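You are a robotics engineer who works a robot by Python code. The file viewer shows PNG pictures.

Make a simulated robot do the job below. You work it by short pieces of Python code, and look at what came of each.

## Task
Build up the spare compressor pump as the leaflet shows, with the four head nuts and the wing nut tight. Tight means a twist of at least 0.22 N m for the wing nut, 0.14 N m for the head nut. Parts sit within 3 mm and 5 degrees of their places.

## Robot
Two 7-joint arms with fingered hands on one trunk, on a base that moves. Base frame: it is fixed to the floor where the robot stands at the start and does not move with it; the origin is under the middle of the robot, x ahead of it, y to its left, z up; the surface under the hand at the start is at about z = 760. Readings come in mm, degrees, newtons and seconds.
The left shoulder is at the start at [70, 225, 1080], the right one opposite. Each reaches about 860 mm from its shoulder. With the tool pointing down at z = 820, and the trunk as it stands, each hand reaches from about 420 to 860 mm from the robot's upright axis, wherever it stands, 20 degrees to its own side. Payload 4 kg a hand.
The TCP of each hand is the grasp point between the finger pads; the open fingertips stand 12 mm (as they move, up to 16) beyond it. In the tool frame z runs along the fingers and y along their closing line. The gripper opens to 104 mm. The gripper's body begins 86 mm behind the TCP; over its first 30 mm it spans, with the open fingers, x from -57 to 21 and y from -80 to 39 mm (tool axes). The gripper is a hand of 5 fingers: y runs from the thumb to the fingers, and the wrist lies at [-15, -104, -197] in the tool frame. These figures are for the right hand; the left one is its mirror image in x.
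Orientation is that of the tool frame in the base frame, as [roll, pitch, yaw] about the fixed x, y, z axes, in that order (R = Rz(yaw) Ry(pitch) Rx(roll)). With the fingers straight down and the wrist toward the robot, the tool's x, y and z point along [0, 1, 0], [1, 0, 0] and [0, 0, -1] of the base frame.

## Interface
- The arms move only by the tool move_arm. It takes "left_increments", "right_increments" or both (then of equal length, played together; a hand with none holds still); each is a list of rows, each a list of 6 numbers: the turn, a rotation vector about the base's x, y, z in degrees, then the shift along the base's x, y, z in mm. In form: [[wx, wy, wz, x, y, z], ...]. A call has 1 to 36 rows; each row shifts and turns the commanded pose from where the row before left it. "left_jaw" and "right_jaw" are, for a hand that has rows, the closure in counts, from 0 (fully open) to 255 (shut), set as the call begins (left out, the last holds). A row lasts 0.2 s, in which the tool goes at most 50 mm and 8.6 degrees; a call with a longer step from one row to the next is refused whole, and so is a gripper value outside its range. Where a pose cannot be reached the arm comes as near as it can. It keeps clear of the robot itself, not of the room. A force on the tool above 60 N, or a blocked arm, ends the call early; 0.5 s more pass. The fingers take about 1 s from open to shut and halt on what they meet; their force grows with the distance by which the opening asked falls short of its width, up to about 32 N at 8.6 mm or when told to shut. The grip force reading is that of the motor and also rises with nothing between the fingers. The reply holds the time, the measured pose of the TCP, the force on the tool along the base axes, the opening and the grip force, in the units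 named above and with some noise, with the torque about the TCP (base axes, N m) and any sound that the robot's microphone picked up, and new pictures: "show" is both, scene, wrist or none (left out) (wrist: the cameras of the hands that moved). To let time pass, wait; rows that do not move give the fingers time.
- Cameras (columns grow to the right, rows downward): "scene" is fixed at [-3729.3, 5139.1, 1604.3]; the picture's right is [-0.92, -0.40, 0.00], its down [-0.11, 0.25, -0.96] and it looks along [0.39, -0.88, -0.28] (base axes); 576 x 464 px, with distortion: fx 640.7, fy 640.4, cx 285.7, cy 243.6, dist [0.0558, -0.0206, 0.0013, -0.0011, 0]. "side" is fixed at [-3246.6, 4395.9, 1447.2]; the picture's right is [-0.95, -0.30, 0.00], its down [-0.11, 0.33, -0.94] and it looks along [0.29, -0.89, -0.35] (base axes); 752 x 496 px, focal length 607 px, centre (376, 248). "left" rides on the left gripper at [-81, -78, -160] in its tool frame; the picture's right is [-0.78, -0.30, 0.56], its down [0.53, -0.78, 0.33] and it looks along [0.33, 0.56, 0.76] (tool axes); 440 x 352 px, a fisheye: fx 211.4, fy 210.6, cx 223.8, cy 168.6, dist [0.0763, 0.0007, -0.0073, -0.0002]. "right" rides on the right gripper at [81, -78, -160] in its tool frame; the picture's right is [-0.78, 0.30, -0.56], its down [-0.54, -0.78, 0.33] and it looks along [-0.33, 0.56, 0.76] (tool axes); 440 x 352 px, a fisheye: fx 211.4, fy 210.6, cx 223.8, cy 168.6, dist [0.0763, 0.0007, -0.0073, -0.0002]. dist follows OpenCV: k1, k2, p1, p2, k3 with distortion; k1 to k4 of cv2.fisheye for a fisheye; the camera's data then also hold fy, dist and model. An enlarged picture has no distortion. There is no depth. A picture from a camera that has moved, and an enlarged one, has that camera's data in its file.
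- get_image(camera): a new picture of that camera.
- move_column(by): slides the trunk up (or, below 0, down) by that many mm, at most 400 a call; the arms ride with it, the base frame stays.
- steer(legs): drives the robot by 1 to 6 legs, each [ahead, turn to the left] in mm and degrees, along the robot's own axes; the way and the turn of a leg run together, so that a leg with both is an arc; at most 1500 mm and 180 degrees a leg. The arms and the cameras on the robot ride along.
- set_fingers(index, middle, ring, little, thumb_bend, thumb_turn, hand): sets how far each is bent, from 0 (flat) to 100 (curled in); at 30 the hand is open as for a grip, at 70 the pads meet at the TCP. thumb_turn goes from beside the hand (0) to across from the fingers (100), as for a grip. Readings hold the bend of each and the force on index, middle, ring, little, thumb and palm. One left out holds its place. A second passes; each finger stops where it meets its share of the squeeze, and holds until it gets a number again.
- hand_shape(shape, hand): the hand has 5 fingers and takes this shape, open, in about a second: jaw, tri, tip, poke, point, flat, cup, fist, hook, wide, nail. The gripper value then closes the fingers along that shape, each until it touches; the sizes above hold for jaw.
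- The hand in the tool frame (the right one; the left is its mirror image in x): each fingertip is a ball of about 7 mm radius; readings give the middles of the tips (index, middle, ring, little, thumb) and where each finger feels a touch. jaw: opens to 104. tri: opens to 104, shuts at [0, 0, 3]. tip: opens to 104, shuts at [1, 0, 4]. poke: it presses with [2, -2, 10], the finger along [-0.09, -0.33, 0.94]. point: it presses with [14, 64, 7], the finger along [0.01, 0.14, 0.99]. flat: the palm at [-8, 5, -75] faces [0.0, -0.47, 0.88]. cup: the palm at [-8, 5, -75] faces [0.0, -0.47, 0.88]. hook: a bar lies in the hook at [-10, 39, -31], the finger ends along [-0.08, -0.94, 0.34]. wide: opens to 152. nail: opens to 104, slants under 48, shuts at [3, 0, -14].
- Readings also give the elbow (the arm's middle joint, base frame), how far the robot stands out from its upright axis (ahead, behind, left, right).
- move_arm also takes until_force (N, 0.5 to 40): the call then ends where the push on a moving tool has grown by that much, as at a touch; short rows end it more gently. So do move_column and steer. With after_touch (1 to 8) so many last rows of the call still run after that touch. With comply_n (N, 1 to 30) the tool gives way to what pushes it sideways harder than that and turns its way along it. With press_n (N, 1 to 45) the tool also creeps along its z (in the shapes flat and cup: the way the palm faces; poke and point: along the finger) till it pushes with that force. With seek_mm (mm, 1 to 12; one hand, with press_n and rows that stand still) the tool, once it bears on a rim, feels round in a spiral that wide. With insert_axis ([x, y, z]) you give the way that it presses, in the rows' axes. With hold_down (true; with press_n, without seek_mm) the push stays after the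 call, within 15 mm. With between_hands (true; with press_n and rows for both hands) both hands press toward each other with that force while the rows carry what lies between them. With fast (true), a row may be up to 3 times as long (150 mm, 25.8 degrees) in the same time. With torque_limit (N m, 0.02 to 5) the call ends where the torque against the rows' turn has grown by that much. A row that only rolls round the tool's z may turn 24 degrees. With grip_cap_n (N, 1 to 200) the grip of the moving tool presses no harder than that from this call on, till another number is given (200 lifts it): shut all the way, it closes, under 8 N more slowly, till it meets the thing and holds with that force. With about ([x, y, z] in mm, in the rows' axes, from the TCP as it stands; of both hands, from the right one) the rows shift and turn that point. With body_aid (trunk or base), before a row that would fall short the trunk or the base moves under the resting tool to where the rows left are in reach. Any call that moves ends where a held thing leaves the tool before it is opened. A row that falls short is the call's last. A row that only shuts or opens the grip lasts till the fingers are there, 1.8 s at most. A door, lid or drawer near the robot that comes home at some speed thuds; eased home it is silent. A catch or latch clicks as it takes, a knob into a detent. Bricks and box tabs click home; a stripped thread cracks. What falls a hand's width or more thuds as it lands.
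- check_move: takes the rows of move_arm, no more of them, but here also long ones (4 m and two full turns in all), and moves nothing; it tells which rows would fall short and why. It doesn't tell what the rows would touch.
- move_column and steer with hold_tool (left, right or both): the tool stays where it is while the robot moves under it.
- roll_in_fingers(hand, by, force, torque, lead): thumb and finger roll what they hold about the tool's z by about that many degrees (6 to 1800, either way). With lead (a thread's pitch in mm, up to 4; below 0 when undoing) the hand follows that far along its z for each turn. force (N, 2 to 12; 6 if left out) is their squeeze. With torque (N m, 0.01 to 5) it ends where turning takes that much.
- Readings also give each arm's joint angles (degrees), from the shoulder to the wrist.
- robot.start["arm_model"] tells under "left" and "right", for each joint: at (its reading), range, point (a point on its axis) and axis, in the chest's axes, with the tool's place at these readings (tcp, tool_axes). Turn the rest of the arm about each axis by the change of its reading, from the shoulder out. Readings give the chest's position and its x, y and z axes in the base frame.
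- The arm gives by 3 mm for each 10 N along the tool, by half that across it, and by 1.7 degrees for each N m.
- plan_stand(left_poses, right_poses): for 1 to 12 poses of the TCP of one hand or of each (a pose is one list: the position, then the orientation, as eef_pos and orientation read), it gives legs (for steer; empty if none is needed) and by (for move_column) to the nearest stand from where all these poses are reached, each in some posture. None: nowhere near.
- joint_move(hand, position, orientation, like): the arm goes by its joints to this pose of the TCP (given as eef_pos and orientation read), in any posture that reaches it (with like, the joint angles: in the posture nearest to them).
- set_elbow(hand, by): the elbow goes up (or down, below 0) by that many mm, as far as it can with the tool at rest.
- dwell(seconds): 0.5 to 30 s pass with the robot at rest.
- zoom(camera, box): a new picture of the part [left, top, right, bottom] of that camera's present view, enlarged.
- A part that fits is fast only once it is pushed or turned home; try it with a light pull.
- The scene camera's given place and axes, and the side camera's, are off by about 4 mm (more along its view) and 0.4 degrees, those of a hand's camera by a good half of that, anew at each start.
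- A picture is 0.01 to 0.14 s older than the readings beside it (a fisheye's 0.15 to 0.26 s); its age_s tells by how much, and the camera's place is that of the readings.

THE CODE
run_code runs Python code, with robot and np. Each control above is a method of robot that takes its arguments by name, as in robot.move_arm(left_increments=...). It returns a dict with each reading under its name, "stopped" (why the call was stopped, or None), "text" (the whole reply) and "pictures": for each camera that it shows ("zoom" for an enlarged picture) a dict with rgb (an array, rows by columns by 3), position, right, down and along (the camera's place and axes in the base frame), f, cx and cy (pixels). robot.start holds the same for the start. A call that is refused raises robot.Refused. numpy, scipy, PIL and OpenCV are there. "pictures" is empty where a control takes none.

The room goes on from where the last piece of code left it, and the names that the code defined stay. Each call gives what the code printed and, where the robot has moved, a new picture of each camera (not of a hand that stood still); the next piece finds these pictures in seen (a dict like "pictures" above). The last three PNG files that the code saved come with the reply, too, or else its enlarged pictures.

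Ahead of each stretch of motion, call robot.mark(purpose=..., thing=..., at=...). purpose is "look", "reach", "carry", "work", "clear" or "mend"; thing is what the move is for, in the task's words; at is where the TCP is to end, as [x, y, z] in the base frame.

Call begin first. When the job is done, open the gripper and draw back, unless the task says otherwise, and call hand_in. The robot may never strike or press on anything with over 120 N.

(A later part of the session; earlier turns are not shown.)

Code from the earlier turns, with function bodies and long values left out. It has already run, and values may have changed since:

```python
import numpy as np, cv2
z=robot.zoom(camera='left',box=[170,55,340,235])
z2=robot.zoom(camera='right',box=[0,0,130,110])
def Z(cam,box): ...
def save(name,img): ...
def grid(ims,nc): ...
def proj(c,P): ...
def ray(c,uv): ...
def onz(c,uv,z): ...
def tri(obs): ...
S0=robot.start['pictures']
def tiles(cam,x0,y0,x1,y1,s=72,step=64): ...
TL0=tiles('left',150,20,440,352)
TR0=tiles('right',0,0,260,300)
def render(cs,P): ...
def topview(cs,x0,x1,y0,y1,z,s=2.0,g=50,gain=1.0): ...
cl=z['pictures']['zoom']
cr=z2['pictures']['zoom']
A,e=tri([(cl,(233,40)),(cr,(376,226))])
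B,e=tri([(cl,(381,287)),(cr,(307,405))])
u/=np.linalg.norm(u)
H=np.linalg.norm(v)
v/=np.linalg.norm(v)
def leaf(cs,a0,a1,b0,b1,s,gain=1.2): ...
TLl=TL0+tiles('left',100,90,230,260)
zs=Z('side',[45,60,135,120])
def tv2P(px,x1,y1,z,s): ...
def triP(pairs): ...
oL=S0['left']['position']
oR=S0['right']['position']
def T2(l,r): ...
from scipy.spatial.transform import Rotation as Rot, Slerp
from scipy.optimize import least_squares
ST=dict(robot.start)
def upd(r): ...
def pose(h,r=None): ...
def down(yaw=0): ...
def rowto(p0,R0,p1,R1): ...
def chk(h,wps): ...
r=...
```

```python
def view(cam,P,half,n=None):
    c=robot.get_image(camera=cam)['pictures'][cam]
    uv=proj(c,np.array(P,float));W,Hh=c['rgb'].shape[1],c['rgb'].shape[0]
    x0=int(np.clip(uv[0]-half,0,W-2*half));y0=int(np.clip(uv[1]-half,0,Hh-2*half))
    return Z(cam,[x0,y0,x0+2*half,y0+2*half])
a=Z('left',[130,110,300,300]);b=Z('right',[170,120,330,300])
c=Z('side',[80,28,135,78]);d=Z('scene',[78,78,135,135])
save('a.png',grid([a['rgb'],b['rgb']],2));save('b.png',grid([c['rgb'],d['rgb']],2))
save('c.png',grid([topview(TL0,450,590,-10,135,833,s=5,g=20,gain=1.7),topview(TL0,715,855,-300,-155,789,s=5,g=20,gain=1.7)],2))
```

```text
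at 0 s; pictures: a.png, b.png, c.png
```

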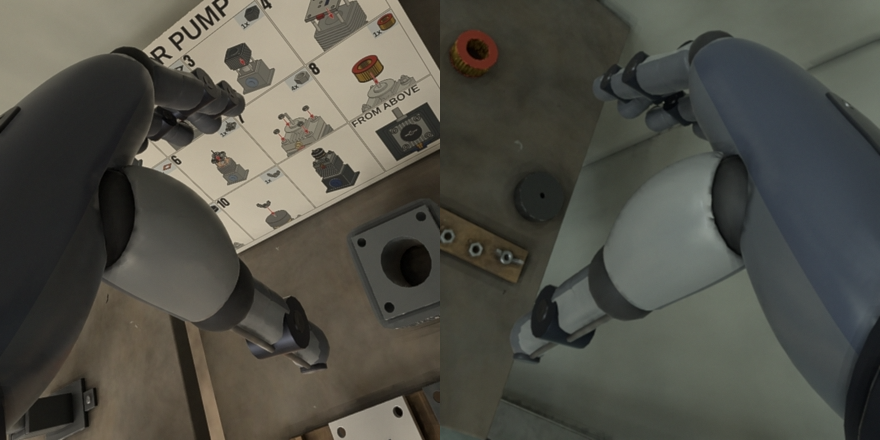

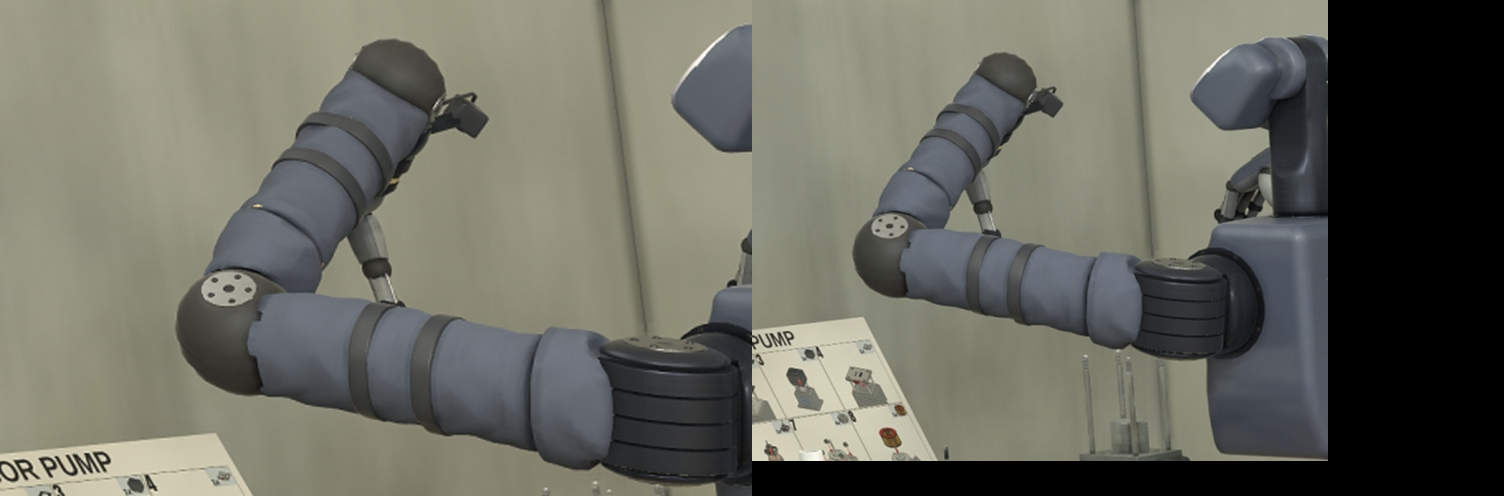

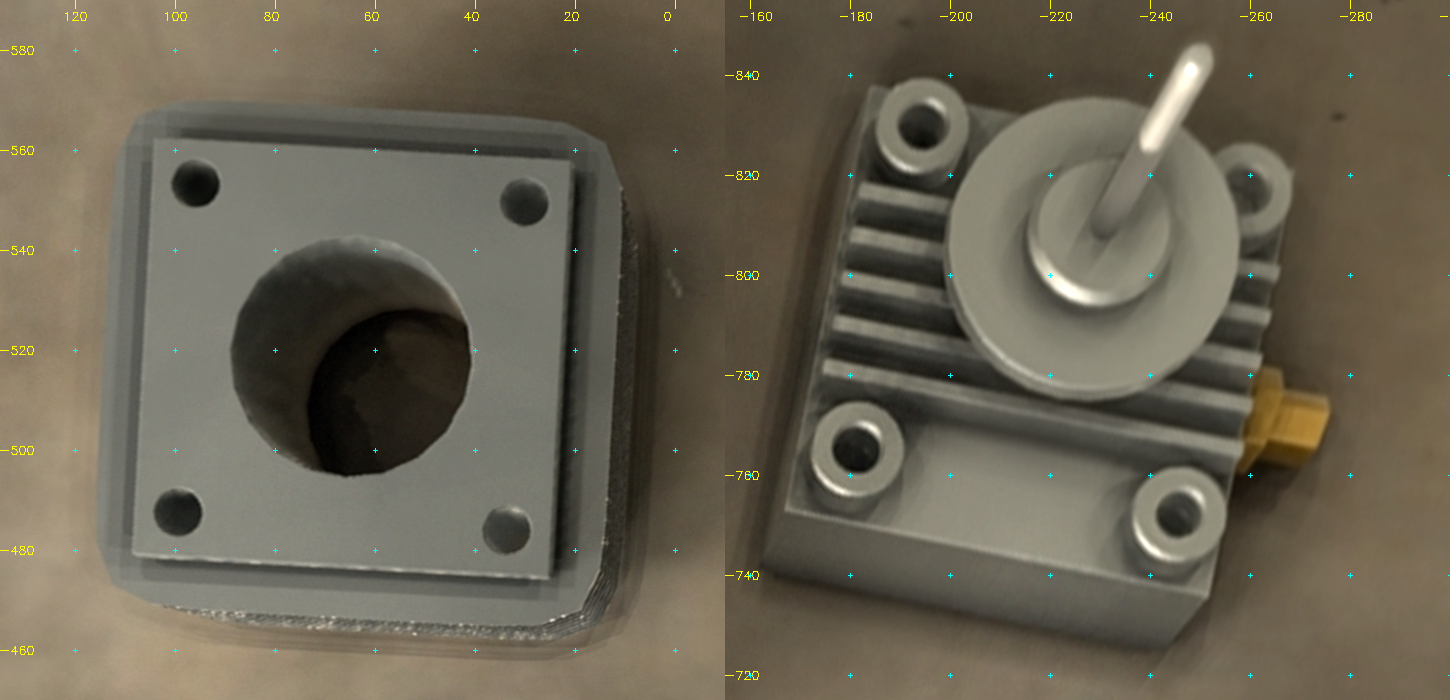

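```python
CMD={h:pose(h) for h in('left','right')}
def path_rows(p0,R0,wps,step=35,dang=7.0,blend=25,ease=True):
    # polyline with rounded corners, eased ends
    P=[np.array(p0,float)]+[np.array(w[0],float) for w in wps];Rs=[R0]+[w[1] for w in wps]
    L=[max(np.linalg.norm(P[i+1]-P[i]),np.degrees((Rs[i+1]*Rs[i].inv()).magnitude())*step/dang,1e-3) for i in range(len(wps))]
    s=np.r_[0,np.cumsum(L)];T=s[-1];sl=Slerp(s,Rot.concatenate(Rs));P=np.array(P)
    def at(t):
        w=min(blend,t,T-t) if len(wps)>1 else 0
        ts=np.clip(t+np.linspace(-w,w,9),0,T)
        return np.array([np.interp(ts,s,P[:,k]).mean() for k in range(3)]),sl(ts).mean()
    n=max(1,int(np.ceil(T/step)))
    if ease and n>=3:
        n+=2;wt=np.ones(n);wt[[0,-1]]=0.3;wt[[1,-2]]=0.7
    else: wt=np.ones(n)
    ts=np.cumsum(wt)/wt.sum()*T;rows=[];p,R=P[0],R0
    for i,t in enumerate(ts):
        q,Q=at(min(t,T)) if i<n-1 else (P[-1],Rs[-1])
        rows.append([float(x) for x in rowto(p,R,q,Q)]);p,R=q,Q
    return rows
def rep(h,r=None,tips=False):
    r=r or ST
    print('t',r.get('time'),h,'pos',r[h+'_eef_pos'],'ori',r[h+'_orientation'],'F',r[h+'_contact_force'],'T',r[h+'_torque'],'w',r[h+'_grip_width'],'gf',r[h+'_grip_force'],'ff',r[h+'_finger forces'],'stopped',r.get('stopped'))
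    if tips: print('  tips',r[h+'_fingertips'],'bend',r[h+'_bend'],'q',r[h+'_joint angles'],'elb',r[h+'_elbow'])
    known=set(robot.start.keys())
    for k in r:
        if k not in known: print('  ',k,':',r[k])
def go(h,wps,jaw=None,step=35,dang=7.0,blend=25,still=0,frm=None,ease=True,quiet=False,**kw):
    p0,R0=frm or CMD[h]
    wps=[(w[0],w[1] if w[1] is not None else R0) for w in wps]
    rows=path_rows(p0,R0,wps,step,dang,blend,ease)+[[0.]*6]*still
    a={h+'_increments':rows}
    if jaw is not None:a[h+'_jaw']=int(jaw)
    r=upd(robot.move_arm(**a,**kw))
    CMD[h]=(np.array(wps[-1][0],float),wps[-1][1])
    if r['stopped'] or any(k in kw for k in('press_n','comply_n')): CMD[h]=pose(h,r)
    if not quiet: rep(h,r)
    return r
def shots(cam,pts,s=72):
    c=robot.get_image(camera=cam)['pictures'][cam];out=[];boxes=[]
    for P in pts:
        uv=proj(c,np.array(P,float))
        if not(0<=uv[0]<440 and 0<=uv[1]<352): continue
        if any(b[0]+8<uv[0]<b[2]-8 and b[1]+8<uv[1]<b[3]-8 for b in boxes): continue
        x0=int(np.clip(uv[0]-s/2,0,440-s));y0=int(np.clip(uv[1]-s/2,0,352-s));b=[x0,y0,x0+s,y0+s]
        boxes.append(b);out.append(Z(cam,b))
    return out
def area(cam,x0,x1,y0,y1,z,s=72):
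    c=robot.get_image(camera=cam)['pictures'][cam]
    P=np.array([[x,y,zz] for x in np.linspace(x0,x1,9) for y in np.linspace(y0,y1,9) for zz in np.atleast_1d(z)])
    uv=proj(c,P);out=[];st=s-10
    keys={(int(u//st),int(v//st)) for u,v in uv if 0<=u<440 and 0<=v<352}
    for i,j in sorted(keys):
        a=int(np.clip(i*st-5,0,440-s));b=int(np.clip(j*st-5,0,352-s));out.append(Z(cam,[a,b,a+s,b+s]))
    return out
robot.mark(purpose='reach',thing='black base gasket',at=[374,73,778])
r=go('left',[([374,73,850],down(0.5))],still=2)
rep('left',tips=True)
TL1=area('left',320,430,20,130,776);TL1s=area('left',440,530,-250,-160,[860,978]);TL1b=area('left',465,570,10,115,834)
save('a.png',topview(TL1,310,440,10,140,776,s=6,g=20,gain=1.7))
```

```text
t 2.8 left pos [374.1, 73.1, 851.2] ori [179.9, -0.1, 90.5] F [0.0, 0.0, -0.6] T [-0.02, 0.0, 0.01] w 103.6 gf 0.1 ff [0.0, 0.0, 0.1, 0.0, 0.1, 0.0] stopped None
   left_mean force : [0.31, 0.13, 0.05]
   right_mean force : [-0.02, -0.22, 0.2]
   left joints allow a turn about the tool's z of : [270.0, -60.0]
t 2.8 left pos [374.1, 73.1, 851.2] ori [179.9, -0.1, 90.5] F [0.0, 0.0, -0.6] T [-0.02, 0.0, 0.01] w 103.6 gf 0.1 ff [0.0, 0.0, 0.1, 0.0, 0.1, 0.0] stopped None
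  tips [[-6.0, 58.3, 2.9], [11.3, 59.2, 4.0], [28.4, 60.0, 0.4], [42.7, 56.9, -19.5], [0.5, -58.7, 2.3]] bend [30.0, 30.0, 30.0, 30.0, 30.0, 97.0] q [85.4, 32.4, -94.1, 142.6, 47.3, -101.7, 107.5] elb [357.8, 384.5, 1055.7]
   left_mean force : [0.31, 0.13, 0.05]
   right_mean force : [-0.02, -0.22, 0.2]
   left joints allow a turn about the tool's z of : [270.0, -60.0]
at 3 s; pictures: scene, left, side, a.png
```

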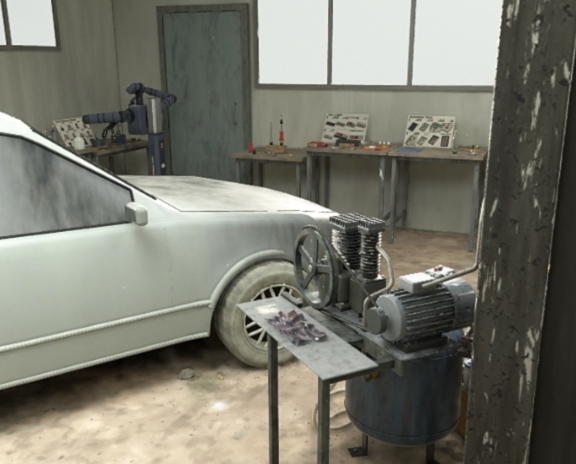

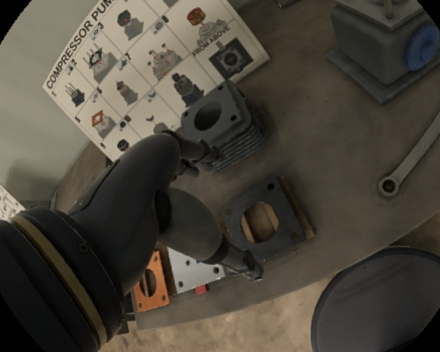

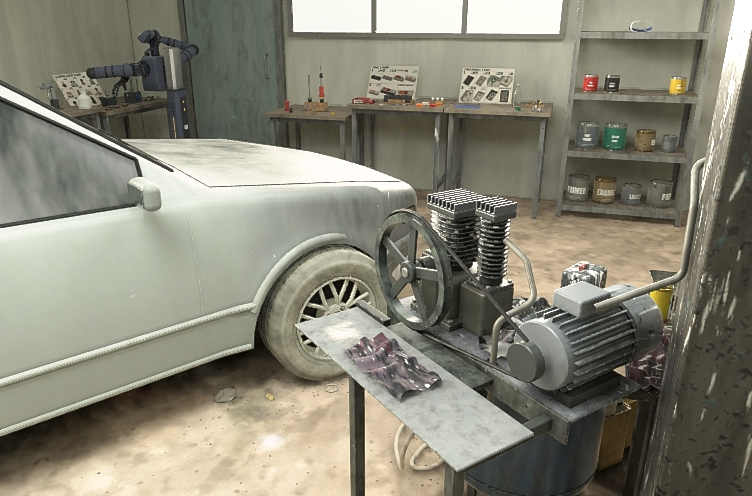

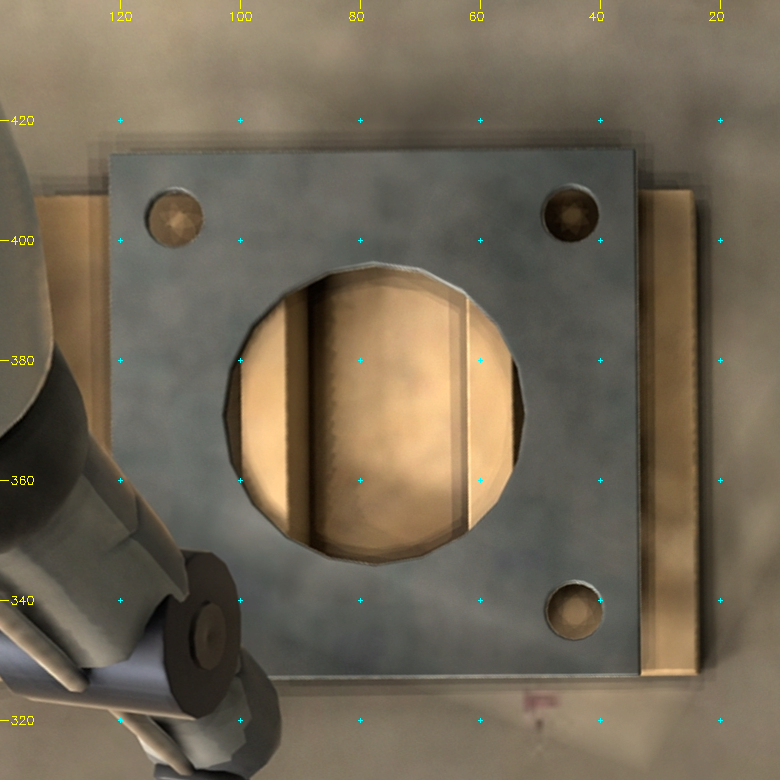

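```python
r=go('left',[([370,75,778.5],down(0.6))],step=14)
print(pose('left')[0])
r=go('left',[(CMD['left'][0],None)],jaw=255,grip_cap_n=7,still=2)
rep('left',tips=True)
TL2=area('left',320,430,20,130,776)
save('a.png',topview(TL2,300,440,10,140,776,s=6,g=20,gain=1.7))
save('b.png',Z('left',[170,110,350,320])['rgb'])
```

```text
t 4.8 left pos [369.3, 74.8, 777.5] ori [179.9, -0.1, 90.5] F [0.4, 0.4, -1.3] T [0.0, -0.04, -0.02] w 103.6 gf 0.1 ff [0.0, 0.0, 0.1, 0.0, 0.0, 0.1] stopped None
   left joints allow a turn about the tool's z of : [80.0, -60.0]
[369.3  74.8 777.5]
t 6.5 left pos [369.4, 75.0, 777.8] ori [179.8, -0.1, 90.5] F [0.2, -0.6, 0.3] T [0.01, -0.05, 0.01] w 82.7 gf 7.7 ff [4.3, 2.5, 1.6, 0.0, 7.6, 0.0] stopped None
   left_mean force : [0.3, -0.06, -0.01]
   left_touch : [[-5.9, 44.5, 2.5], [11.2, 44.6, 3.9], [28.0, 44.4, 2.9], None, [-0.3, -43.2, 2.7]]
   right_mean force : [-0.1, 0.14, 0.0]
   left joints allow a turn about the tool's z of : [80.0, -60.0]
t 6.5 left pos [369.4, 75.0, 777.8] ori [179.8, -0.1, 90.5] F [0.2, -0.6, 0.3] T [0.01, -0.05, 0.01] w 82.7 gf 7.7 ff [4.3, 2.5, 1.6, 0.0, 7.6, 0.0] stopped None
  tips [[-5.8, 48.5, 3.7], [11.4, 49.6, 3.8], [28.3, 48.7, -0.3], [43.2, 46.0, -12.6], [-0.3, -48.9, 3.1]] bend [38.0, 37.0, 38.0, 42.0, 39.0, 98.0] q [76.9, 32.5, -104.7, 139.4, 31.3, -97.6, 109.2] elb [350.7, 387.1, 1011.3]
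   left_mean force : [0.3, -0.06, -0.01]
   right_mean force : [-0.1, 0.14, 0.0]
   left joints allow a turn about the tool's z of : [80.0, -60.0]
   left_touch : [[-5.9, 44.5, 2.5], [11.2, 44.6, 3.9], [28.0, 44.4, 2.9], None, [-0.3, -43.2, 2.7]]
at 7 s; pictures: scene, left, side, a.png, b.png
```

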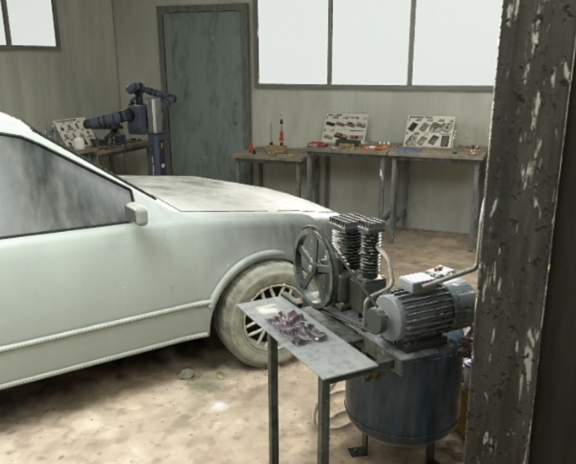

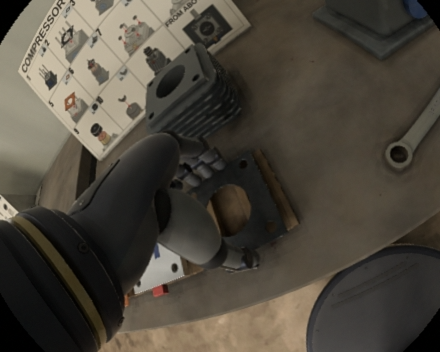

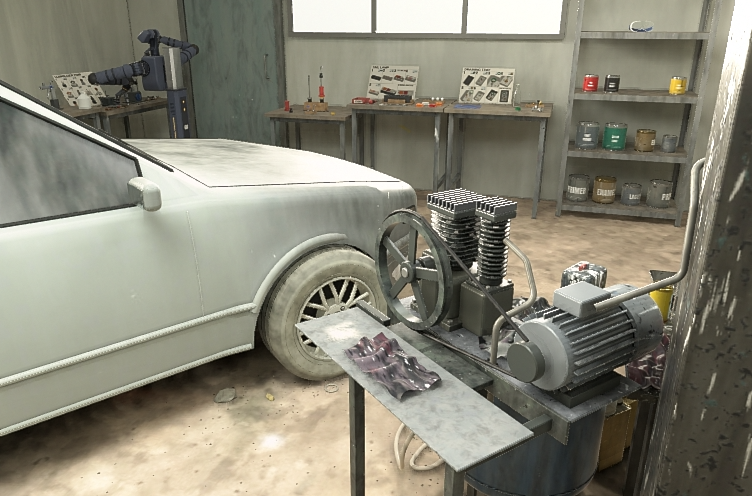

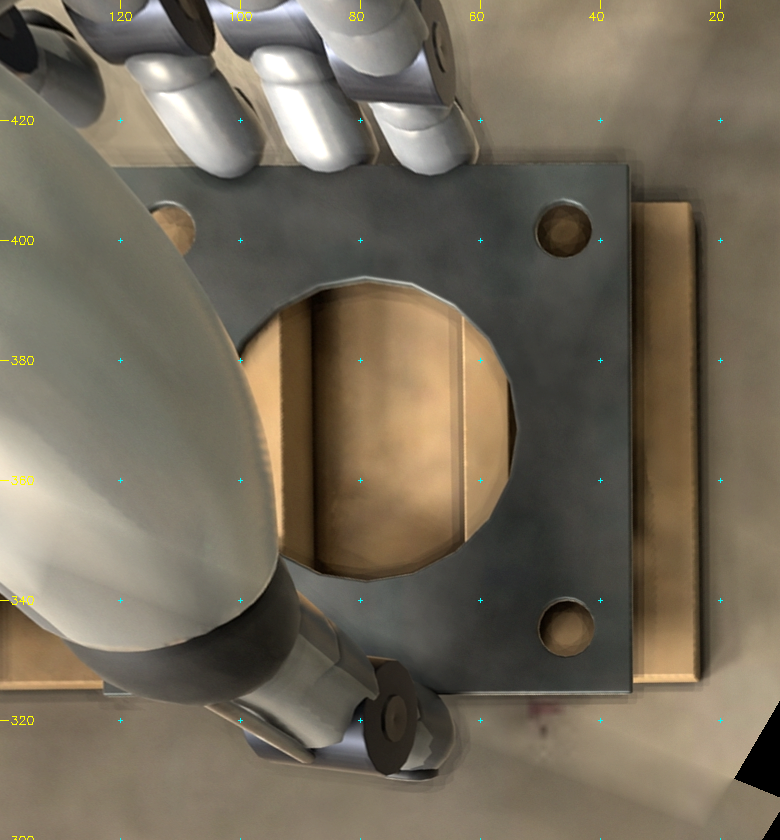

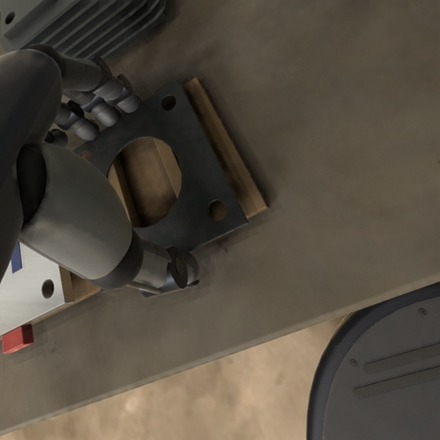

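```python
wps=[([370,75,880],down(0.6)),([420,-60,1012],down(0.6)),([482.5,-206,1012],down(0.6)),([482.5,-206,995],down(0.6))]
rows=path_rows(*CMD['left'],wps)
c=robot.check_move(left_increments=rows);print(c['text'])
if 'every row' in c['text']:
    robot.mark(purpose='carry',thing='black base gasket',at=[483,-206,925])
    r=go('left',wps,still=2);rep('left',tips=True)
    TL3=area('left',430,540,-260,-150,[978,993]);TR3=area('right',430,540,-260,-150,[978,993])
    save('a.png',grid([topview(TL3,420,545,-270,-145,992.5,s=6,g=20,gain=1.7),topview(TR3,420,545,-270,-145,992.5,s=6,g=20,gain=1.7)],2))
```

```text
every row is in reach
left fingertips at the last pose, as now bent (base frame): [[531.0, -210.0, 991.0], [532.0, -193.0, 991.0], [530.0, -176.0, 995.0], [527.0, -161.0, 1008.0], [433.0, -205.0, 993.0]]
t 9.2 left pos [422.4, -68.9, 1011.7] ori [-179.8, -0.1, 90.5] F [-0.3, 0.4, 0.3] T [-0.04, -0.03, -0.01] w 58.7 gf 0.0 ff [0.0, 0.2, 0.1, 0.0, 0.0, 0.0] stopped stopped in row 12 (left hand): the held thing left the tool; the commanded pose is now the measured one
   left joints allow a turn about the tool's z of : [220.0, -90.0]
   heard : thud
   stopped in row 12 (left hand) : the held thing left the tool; the commanded pose is now the measured one
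t 9.2 left pos [422.4, -68.9, 1011.7] ori [-179.8, -0.1, 90.5] F [-0.3, 0.4, 0.3] T [-0.04, -0.03, -0.01] w 58.7 gf 0.0 ff [0.0, 0.2, 0.1, 0.0, 0.0, 0.0] stopped stopped in row 12 (left hand): the held thing left the tool; the commanded pose is now the measured one
  tips [[-5.1, 36.8, 3.1], [10.5, 38.6, 3.8], [28.1, 38.1, -0.7], [41.6, 35.7, -12.0], [-0.1, -34.8, 3.2]] bend [48.0, 46.0, 46.0, 50.0, 48.0, 100.0] q [110.2, 7.2, -83.9, 110.5, 75.8, -99.8, 101.7] elb [375.6, 246.7, 1195.2]
   left_mean force : [0.3, -0.06, -0.01]
   right_mean force : [-0.1, 0.14, 0.0]
   left joints allow a turn about the tool's z of : [220.0, -90.0]
   left_touch : [[-5.9, 44.5, 2.5], [11.2, 44.6, 3.9], [28.0, 44.4, 2.9], None, [-0.3, -43.2, 2.7]]
   heard : thud
   stopped in row 12 (left hand) : the held thing left the tool; the commanded pose is now the measured one
at 11 s; pictures: scene, left, side, a.png
```

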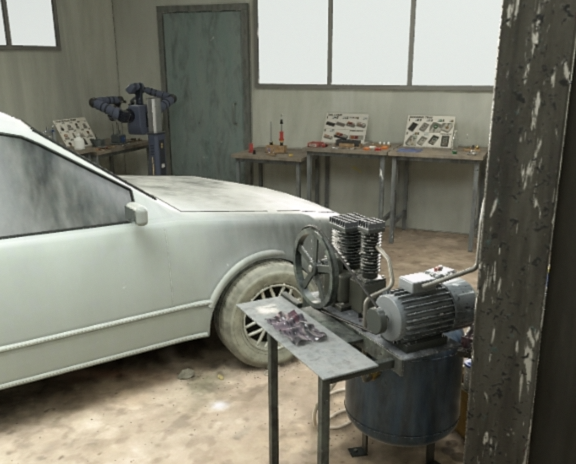

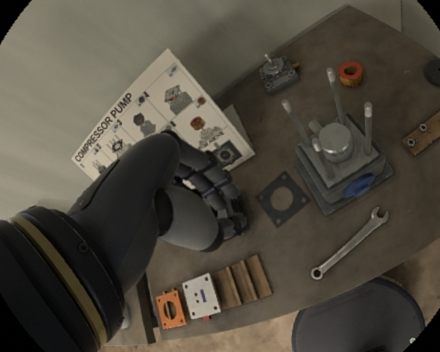

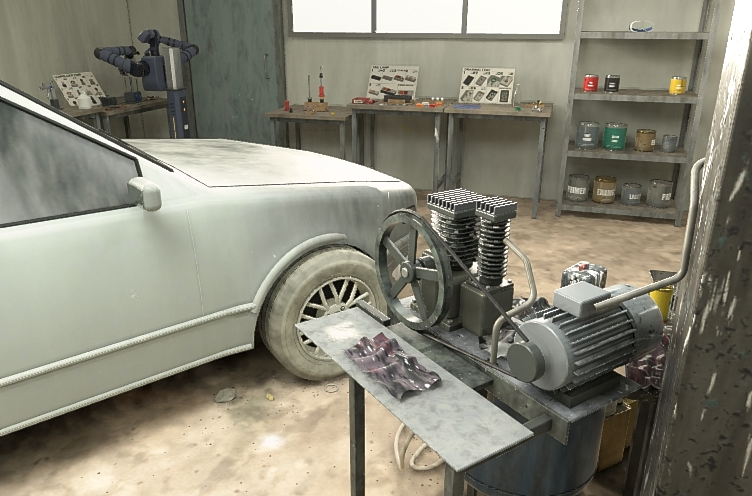

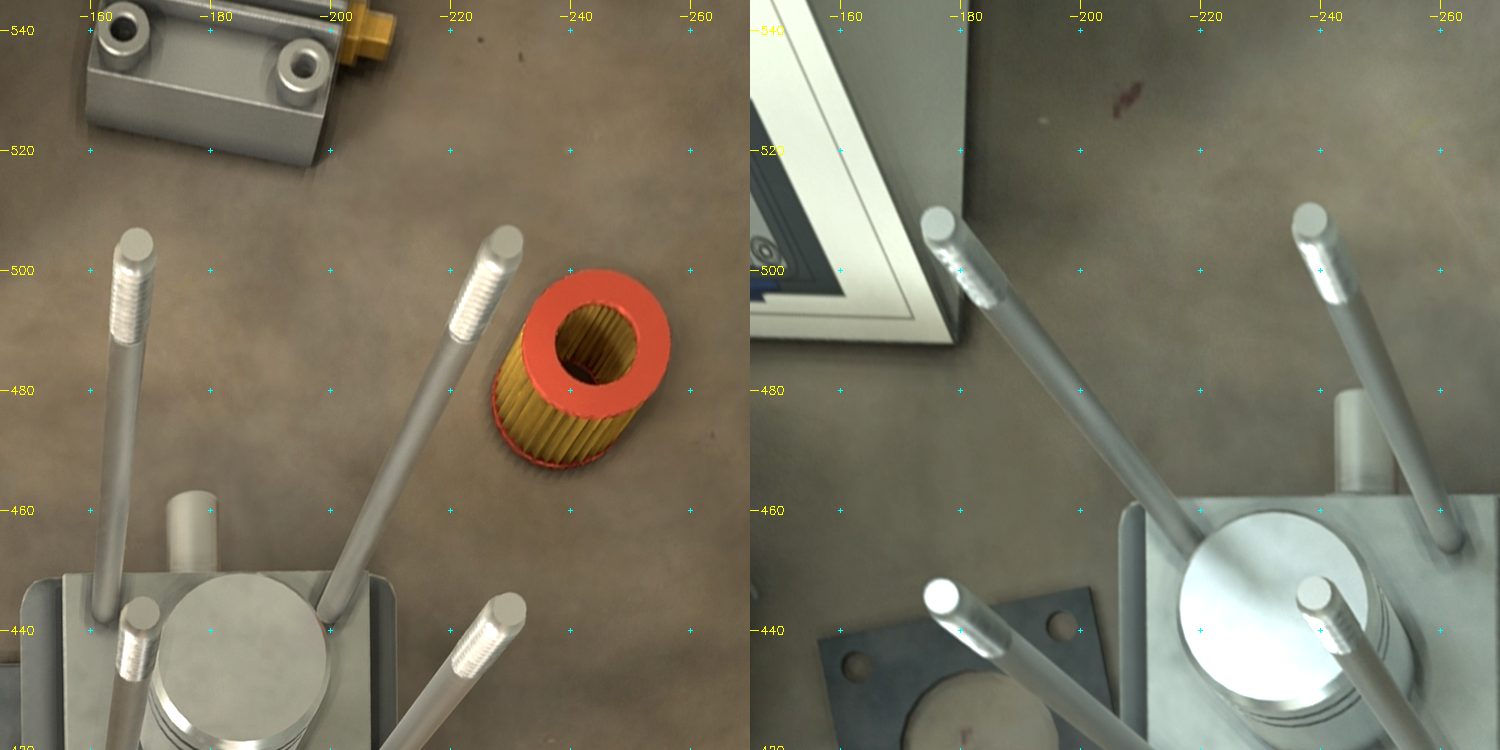

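```python
TL3g=area('left',400,560,-150,20,763);TR3g=area('right',400,560,-150,20,763)
save('a.png',grid([topview(TL3g,400,560,-150,10,763,s=5,g=20,gain=1.7),topview(TR3g,400,560,-150,10,763,s=5,g=20,gain=1.7)],2))
rL=robot.get_image(camera='left');upd(rL);print(rL['text'])
save('b.png',Z('left',[150,120,270,270])['rgb'])
print(Z('side',[85,60,160,115]).keys())
save('c.png',Z('side',[95,55,165,115])['rgb'])
```

```text
taken
dict_keys(['position', 'right', 'down', 'along', 'f', 'cx', 'cy', 'age_s', 'rgb'])
at 11 s; pictures: a.png, b.png, c.png
```

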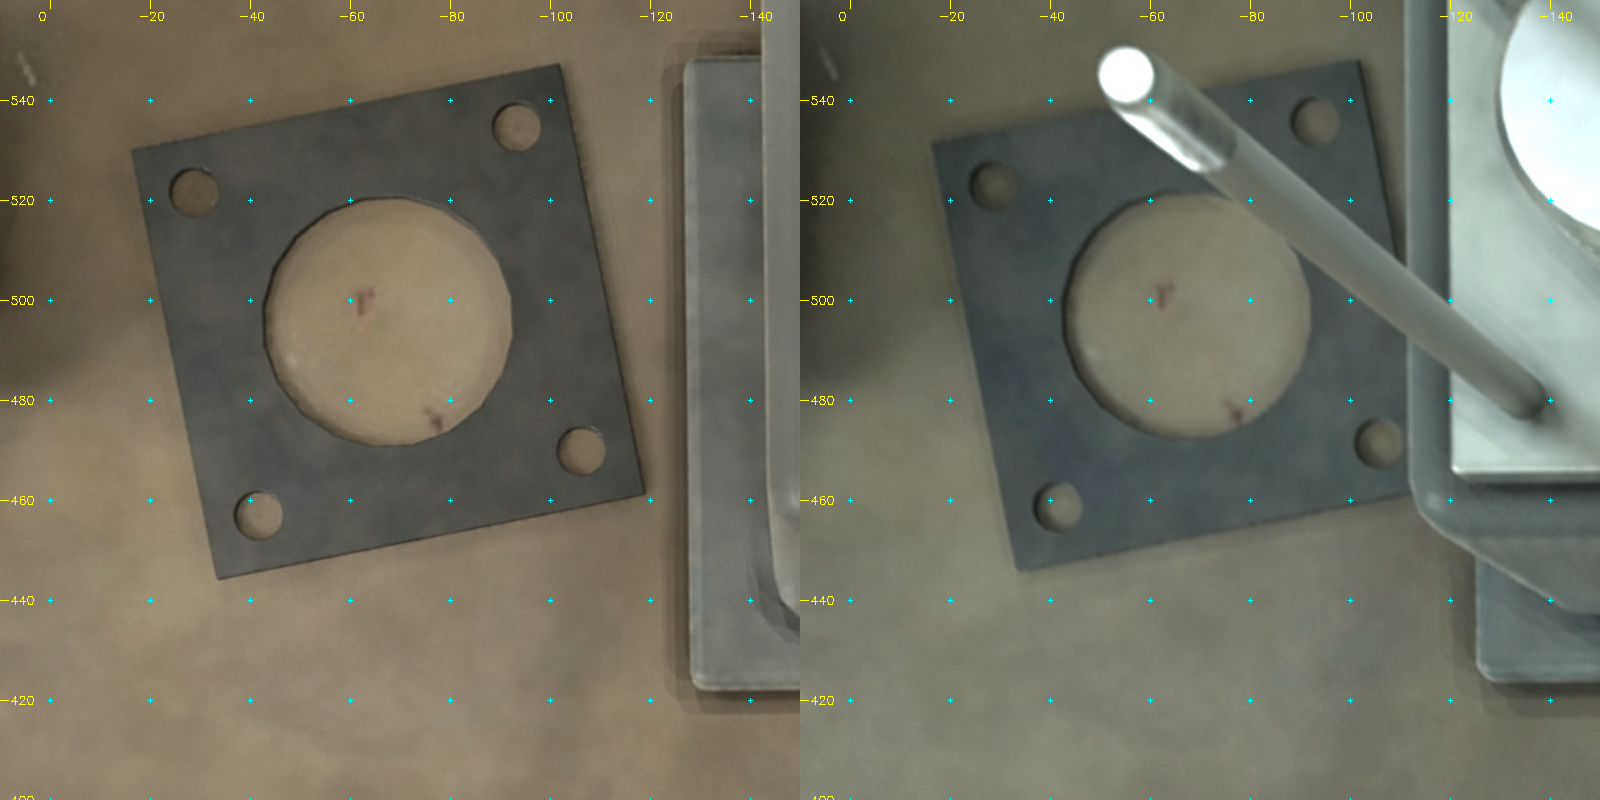

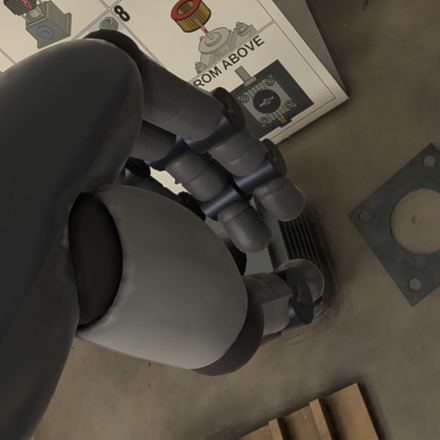

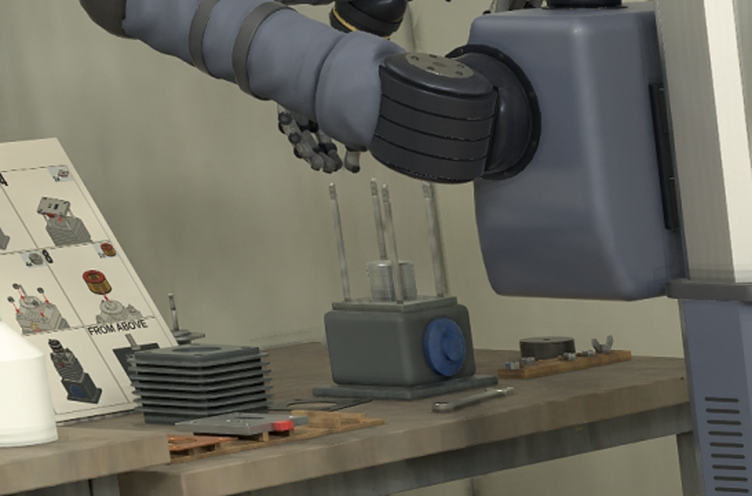

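```python
from scipy.ndimage import map_coordinates, gaussian_filter
def patch(cs,P,half,s=8,ex=(0,-1,0),ey=(-1,0,0)):
    t=np.arange(-half*s,half*s+1)/s
    G=np.array(P,float)+t[None,:,None]*np.array(ex)+t[:,None,None]*np.array(ey)
    return render(cs,G),t
def circ(cs,P,r,search=4,s=8,arc=None,rtol=0.12):
    half=int(np.ceil(r*1.3+search+2));im,t=patch(cs,P,half,s)
    g=gaussian_filter(np.log(im.astype(float)+12),(1.2,1.2,0))
    gy,gx=np.gradient(g,axis=(0,1))
    an=np.linspace(0,2*np.pi,72,endpoint=False)
    if arc is not None: an=np.radians(np.linspace(arc[0],arc[1],60))
    c0=half*s
    def score(a,b,rr):
        X=c0+(a+rr*np.cos(an))*s;Y=c0+(b+rr*np.sin(an))*s
        v=np.array([map_coordinates(gx[...,k],[Y,X],order=1)*np.cos(an)+map_coordinates(gy[...,k],[Y,X],order=1)*np.sin(an) for k in range(3)])
        return np.mean(np.sqrt(np.sqrt((v**2).sum(0))))
    best=max(((score(a,b,r),a,b) for a in np.arange(-search,search+.01,.4) for b in np.arange(-search,search+.01,.4)))
    from scipy.optimize import minimize
    o=minimize(lambda x:-score(*x)+ (10 if abs(x[2]/r-1)>rtol else 0),[best[1],best[2],r],method='Nelder-Mead',options=dict(xatol=.01,initial_simplex=np.array([best[1],best[2],r])+np.r_[np.zeros((1,3)),np.eye(3)*.2]))
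    a,b,rr=o.x;Q=np.array(P,float)+np.array([-b,-a,0])
    v=cv2.normalize(im,None,0,255,cv2.NORM_MINMAX).copy()
    for k in an[::3]: cv2.circle(v,(int(round(c0+(a+rr*np.cos(k))*s)),int(round(c0+(b+rr*np.sin(k))*s))),1,(0,255,0),-1)
    return Q,rr,cv2.resize(v,(150,150),interpolation=cv2.INTER_AREA)
def sq(c,yaw,z,a=33):
    y=np.radians(yaw);Rm=np.array([[np.cos(y),-np.sin(y)],[np.sin(y),np.cos(y)]])
    return [np.r_[np.array(c[:2])+Rm@np.array(d)*a,z] for d in[(1,1),(1,-1),(-1,1),(-1,-1)]]  # FL FR NL NR
TL3b=area('left',470,570,10,115,834)+area('left',740,840,-270,-170,790)+area('left',320,420,140,350,778)
VIEWS={'L0':TL0,'L1':TL1+TL1s+TL1b,'L2':TL2,'L3':TL3+TL3g+TL3b,'R0':TR0+TR3+TR3g}
for k,v in VIEWS.items(): print(k,np.array([c['position'] for c in v]).std(0),np.array([c['along'] for c in v]).std(0))
OBS=[];dbg=[]
def obs(obj,vn,c,yaw,z,r,idx=(0,1,2,3),search=3,store=True):
    out=[]
    for i,P in enumerate(sq(c,yaw,z)):
        if i not in idx: continue
        Q,rr,v=circ(VIEWS[vn],P,r,search);cv2.putText(v,'%s %s %d'%(obj,vn,i),(2,10),0,.4,(255,255,0),1);dbg.append(v)
        out.append((obj,vn,i,Q));print(obj,vn,i,Q.round(2),round(rr,2))
    if store: OBS.extend(out)
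    return out
obs('gk0','L0',(373.7,76.1),.7,776,4.75);obs('gk0','L1',(371.1,77.7),.6,776,4.75,(0,1,3))
obs('gk1','L2',(368.7,78.8),.3,776,4.75,(1,3))
obs('gk2','L3',(495.7,-67.5),11.4,763,4.75);obs('gk2','R0',(497,-67.5),11.4,763,4.75)
obs('bar','L0',(518.5,64.8),-3.2,833,4.75);obs('bar','L1',(515.5,66.5),-3.2,833,4.75);obs('bar','R0',(518,65),-3.2,833,4.75)
obs('stud','L0',(485.5,-202.5),.6,978,2.9,(0,1));obs('stud','L3',(483.5,-202),.5,978,2.9);obs('stud','R0',(485,-202),.5,978,2.9)
save('a.png',grid(dbg,9))
```

```text
L0 [0.00000000e+00 3.55271368e-15 0.00000000e+00] [4.44089210e-16 5.55111512e-17 3.33066907e-16]
L1 [5.68434189e-14 1.77635684e-15 2.27373675e-13] [1.11022302e-16 5.55111512e-17 2.22044605e-16]
L2 [0.0000000e+00 8.8817842e-16 0.0000000e+00] [0.00000000e+00 5.55111512e-17 1.11022302e-16]
L3 [1.13686838e-13 8.10923160e-02 2.12958855e-02] [2.12958855e-05 4.85620906e-05 2.12958855e-05]
R0 [0.0942809  0.0942809  0.04714045] [4.71404521e-05 4.71404521e-05 4.71404521e-05]
gk0 L0 0 [406.28 109.5  776.  ] 4.78
gk0 L0 1 [407.2   43.32 776.  ] 4.44
gk0 L0 2 [340.25 108.76 776.  ] 4.85
gk0 L0 3 [340.97  42.71 776.  ] 4.78
gk0 L1 0 [403.59 111.15 776.  ] 4.81
gk0 L1 1 [404.18  44.84 776.  ] 4.46
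gk0 L1 3 [338.18  44.21 776.  ] 4.55
gk1 L2 1 [401.55  46.01 776.  ] 4.43
gk1 L2 3 [335.28  45.58 776.  ] 4.56
gk2 L3 0 [521.62 -28.58 763.  ] 4.95
gk2 L3 1 [534.48 -93.4  763.  ] 4.54
gk2 L3 2 [457.04 -41.5  763.  ] 4.93
gk2 L3 3 [ 469.66 -105.92  763.  ] 4.79
gk2 R0 0 [522.94 -28.39 763.  ] 4.89
gk2 R0 1 [535.67 -92.88 763.  ] 4.97
gk2 R0 2 [458.76 -41.36 763.  ] 4.98
gk2 R0 3 [ 471.57 -105.57  763.  ] 4.98
bar L0 0 [553.35  95.96 833.  ] 4.57
bar L0 1 [549.63  30.23 833.  ] 4.67
bar L0 2 [487.56  99.51 833.  ] 4.63
bar L0 3 [484.06  33.87 833.  ] 4.75
bar L1 0 [550.75  96.94 833.  ] 4.47
bar L1 1 [546.77  31.1  833.  ] 4.53
bar L1 2 [485.77 101.43 833.  ] 4.66
bar L1 3 [480.92  34.81 833.  ] 4.56
bar R0 0 [552.38  97.07 833.  ] 4.37
bar R0 1 [548.75  31.65 833.  ] 4.27
bar R0 2 [486.96 100.7  833.  ] 4.18
bar R0 3 [483.21  35.25 833.  ] 4.42
stud L0 0 [ 517.83 -170.78  978.  ] 3.25
stud L0 1 [ 517.16 -232.14  978.  ] 2.7
stud L3 0 [ 517.21 -169.08  978.  ] 3.01
stud L3 1 [ 517.78 -235.56  978.  ] 2.99
stud L3 2 [ 450.85 -170.05  978.  ] 2.99
stud L3 3 [ 451.58 -236.17  978.  ] 2.99
stud R0 0 [ 517.55 -168.5   978.  ] 3.02
stud R0 1 [ 518.25 -234.06  978.  ] 2.98
stud R0 2 [ 451.97 -169.16  978.  ] 3.11
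stud R0 3 [ 452.46 -234.86  978.  ] 2.95
at 11 s; pictures: a.png
```

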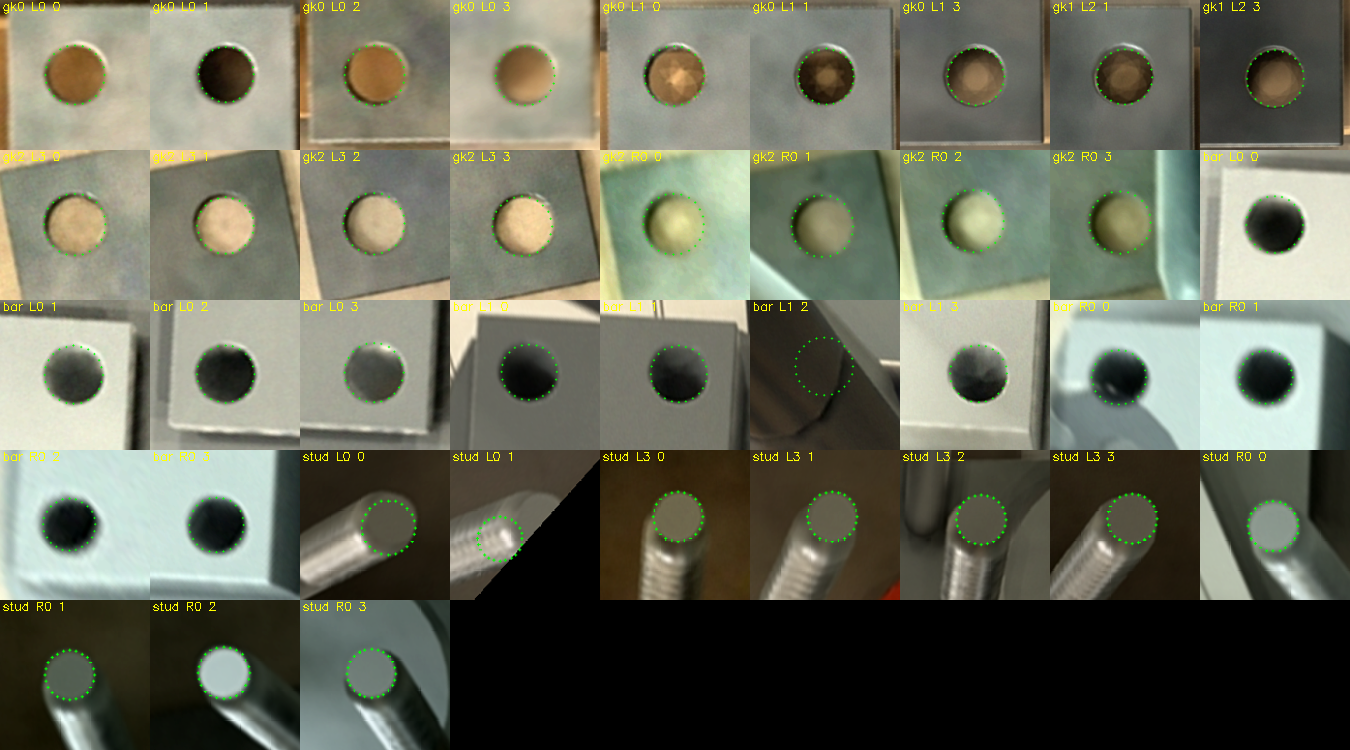

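```python
OBS=[o for o in OBS if not((o[0],o[1],o[2])==('bar','L1',2) or (o[0],o[1])==('stud','L0'))]
def camR(c): return np.array([c['right'],c['down'],c['along']]).T
RAW={k:(v[0]['position'].copy(),camR(v[0])) for k,v in VIEWS.items()}
# observation as direction in the raw camera frame
DOBS=[(o,vn,i,RAW[vn][1].T@((Q-RAW[vn][0])/np.linalg.norm(Q-RAW[vn][0]))) for o,vn,i,Q in OBS]
OBJ={'gk0':[370,78,776,.6],'gk1':[370,78,776,.3],'gk2':[493,-67,763,11.4],'bar':[515,66,833,-3.2],'stud':[483,-202,978,.5]}
PRI=[('gk1',0,370.1,.4),('gk1',2,775.8,.7),('gk0',2,775.8,.8)]
CAL={'L':np.zeros(6),'R':np.zeros(6)}
def BA(verbose=True):
    on=list(OBJ);vn=sorted({d[1] for d in DOBS})
    x0=np.r_[CAL['L'],CAL['R'],np.ravel([OBJ[o] for o in on]),np.zeros(6*len(vn))]
    def un(x):
        return {'L':x[:6],'R':x[6:12]},{o:x[12+4*k:16+4*k] for k,o in enumerate(on)},{v:x[12+4*len(on)+6*k:18+4*len(on)+6*k] for k,v in enumerate(vn)}
    def f(x,det=False):
        cal,ob,ve=un(x);res=[];cp={}
        for v in vn:
            p,Rm=RAW[v];e=cal[v[0]]+ve[v]
            cp[v]=(p+Rm@e[3:],Rm@Rot.from_rotvec(e[:3],degrees=True).as_matrix())
        for o,v,i,d in DOBS:
            P=np.array(ob[o][:3]) if i is None else sq(ob[o][:2],ob[o][3],ob[o][2])[i]
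            q=cp[v][1].T@(P-cp[v][0]);D=np.linalg.norm(q)
            res+=list((q/D-d)/np.hypot(0.0004,0.08/D))
        n=len(res)
        for k in'LR':res+=list(cal[k][:3]/.25)+list(cal[k][3:]/2)
        for v in vn:res+=list(ve[v][:3]/.05)+list(ve[v][3:]/.25)
        for o,k,m,s in PRI:res.append((ob[o][k]-m)/s)
        for o in on:res.append((ob[o][3]-OBJ[o][3])/30)
        return np.array(res)
    s=least_squares(f,x0,loss='soft_l1');cal,ob,ve=un(s.x)
    sd=np.sqrt(np.diag(np.linalg.pinv(s.jac.T@s.jac)));sc,so,_=un(sd)
    CAL.update(cal);OBJ.update({o:list(ob[o]) for o in on})
    if verbose:
        print('rms',np.sqrt(np.mean(s.fun**2)))
        for k in'LR':print(k,cal[k].round(2),sc[k].round(2))
        for o in on:print(o,ob[o].round(2),so[o].round(2))
        for v in vn:print(v,ve[v].round(2))
BA()
for yaw in (11.4,):
    print(chk('left',[([458,-74,830],down(yaw)),([458,-74,750],down(yaw)),([458,-74,1010],down(yaw)),([448,-202,1010],down(0)),([448,-202,930],down(0))])['text'])
```

```text
rms 0.49258316754313064
L [-0.07  0.16  0.14 -0.87 -1.36  1.77] [0.11 0.12 0.15 1.44 1.12 0.88]
R [-0.2   0.03 -0.05  1.87 -0.3  -1.18] [0.15 0.12 0.11 1.57 1.19 1.22]
gk0 [3.7275e+02 7.7750e+01 7.7565e+02 5.0000e-01] [0.66 1.92 0.62 0.21]
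gk1 [3.7002e+02 7.8990e+01 7.7574e+02 1.8000e-01] [0.4  1.89 0.58 0.24]
gk2 [497.55 -67.33 760.49  11.06] [0.75 2.01 1.02 0.2 ]
bar [518.31  66.1  831.62  -3.33] [0.63 1.99 0.68 0.19]
stud [ 4.8551e+02 -2.0264e+02  9.7774e+02  5.1000e-01] [0.74 1.89 0.76 0.17]
L0 [-0.16  0.    0.12 -0.04  0.19 -0.12]
L1 [ 0.02 -0.01 -0.05 -0.07 -0.11  0.08]
L2 [ 0.   -0.    0.   -0.01 -0.03  0.01]
L3 [ 0.03  0.02 -0.01  0.13 -0.04  0.04]
R0 [-0.01  0.   -0.    0.02 -0.   -0.02]
every row is in reach
left fingertips at the last pose, as now bent (base frame): [[461.0, -210.0, 925.0], [456.0, -193.0, 925.0], [456.0, -177.0, 929.0], [455.0, -161.0, 941.0], [438.0, -204.0, 926.0]]
at 11 s; pictures: scene, side
```

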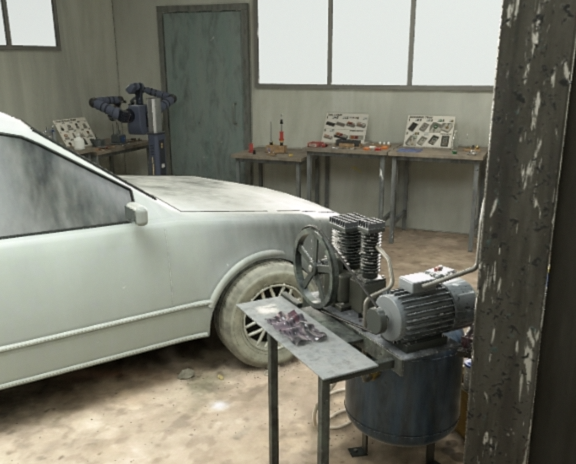

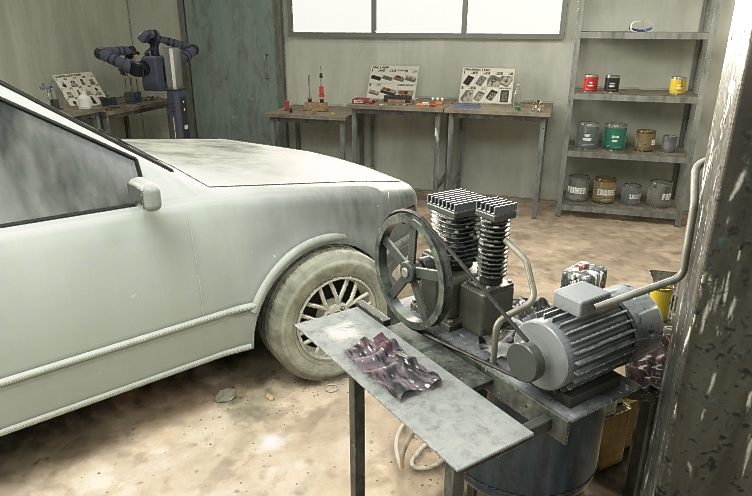

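```python
def fix(cs,k):
    out=[]
    for c in cs:
        Rm=camR(c);e=CAL[k];R2=Rm@Rot.from_rotvec(e[:3],degrees=True).as_matrix()
        d=dict(c);d['position']=c['position']+Rm@e[3:];d['right'],d['down'],d['along']=R2.T;out.append(d)
    return out
def rep(h,r=None,tips=False):
    r=r or LAST[0]
    print('t',r.get('time'),h,'pos',r[h+'_eef_pos'],'ori',r[h+'_orientation'],'F',r[h+'_contact_force'],'T',r[h+'_torque'],'w',r[h+'_grip_width'],'gf',r[h+'_grip_force'],'ff',r[h+'_finger forces'],'stopped',r.get('stopped'))
    if tips: print('  tips',r[h+'_fingertips'],'bend',r[h+'_bend'],'q',r[h+'_joint angles'],'elb',r[h+'_elbow'])
    known=set(robot.start.keys());oth='right' if h=='left' else 'left'
    for k in r:
        if k not in known and not k.startswith(oth): print('  ',k,':',r[k])
LAST=[None]
def upd(r):
    if 'time' in r:
        LAST[0]=r
        for k,v in r.items():
            if k!='pictures': ST[k]=v
    return r
robot.mark(purpose='mend',thing='fallen black base gasket',at=[463.6,-74,755])
r=upd(robot.hand_shape(shape='nail',hand='left'));rep('left',r,tips=True)
r=go('left',[([455,-70,900],down(11)),([463.6,-71,800],down(11))],jaw=184,still=2,quiet=True);rep('left',r,tips=True)
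TL4=area('left',430,550,-130,0,[761,800]);TR4=area('right',400,550,-130,0,[761,800,850])
save('a.png',grid([topview(fix(TL4,'L'),410,560,-140,0,761,s=5,g=20,gain=1.7),topview(fix(TR4,'R'),410,560,-140,0,761,s=5,g=20,gain=1.7)],2))
save('b.png',grid([Z('left',[150,120,290,290])['rgb'],Z('right',[0,30,120,180])['rgb']],2))
save('c.png',Z('side',[95,65,160,115])['rgb'])
```

```text
t 12.1 left pos [423.9, -72.0, 1011.2] ori [-179.9, -0.2, 90.5] F [1.0, -0.6, 0.2] T [0.01, -0.01, -0.02] w 91.9 gf 0.1 ff [0.0, 0.0, 0.0, 0.0, 0.1, 0.0] stopped None
  tips [[-0.6, 57.9, 1.9], [9.2, -4.8, -46.5], [23.7, -9.2, -52.7], [35.0, -9.0, -58.8], [0.3, -57.1, 2.6]] bend [31.0, 92.0, 93.0, 94.0, 35.0, 99.0] q [110.1, 7.2, -83.9, 110.6, 75.8, -99.8, 101.7] elb [378.4, 249.6, 1197.9]
t 14.7 left pos [462.6, -73.2, 797.9] ori [-180.0, -0.2, 100.7] F [-0.3, 0.1, -1.1] T [0.02, -0.02, -0.01] w 29.4 gf 0.0 ff [0.0, 0.0, 0.1, 0.0, 0.0, 0.0] stopped None
  tips [[-2.0, 21.8, -15.1], [9.2, -4.3, -47.5], [25.5, -8.1, -54.2], [35.8, -8.0, -61.4], [-1.7, -23.0, -15.8]] bend [71.0, 93.0, 95.0, 96.0, 50.0, 100.0] q [92.4, 1.9, -106.7, 104.2, 54.6, -89.8, 117.9] elb [399.7, 217.4, 1085.9]
   left_mean force : [0.0, 0.4, -0.29]
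   left joints allow a turn about the tool's z of : [80.0, -80.0]
at 15 s; pictures: scene, left, side, a.png, b.png, c.png
```

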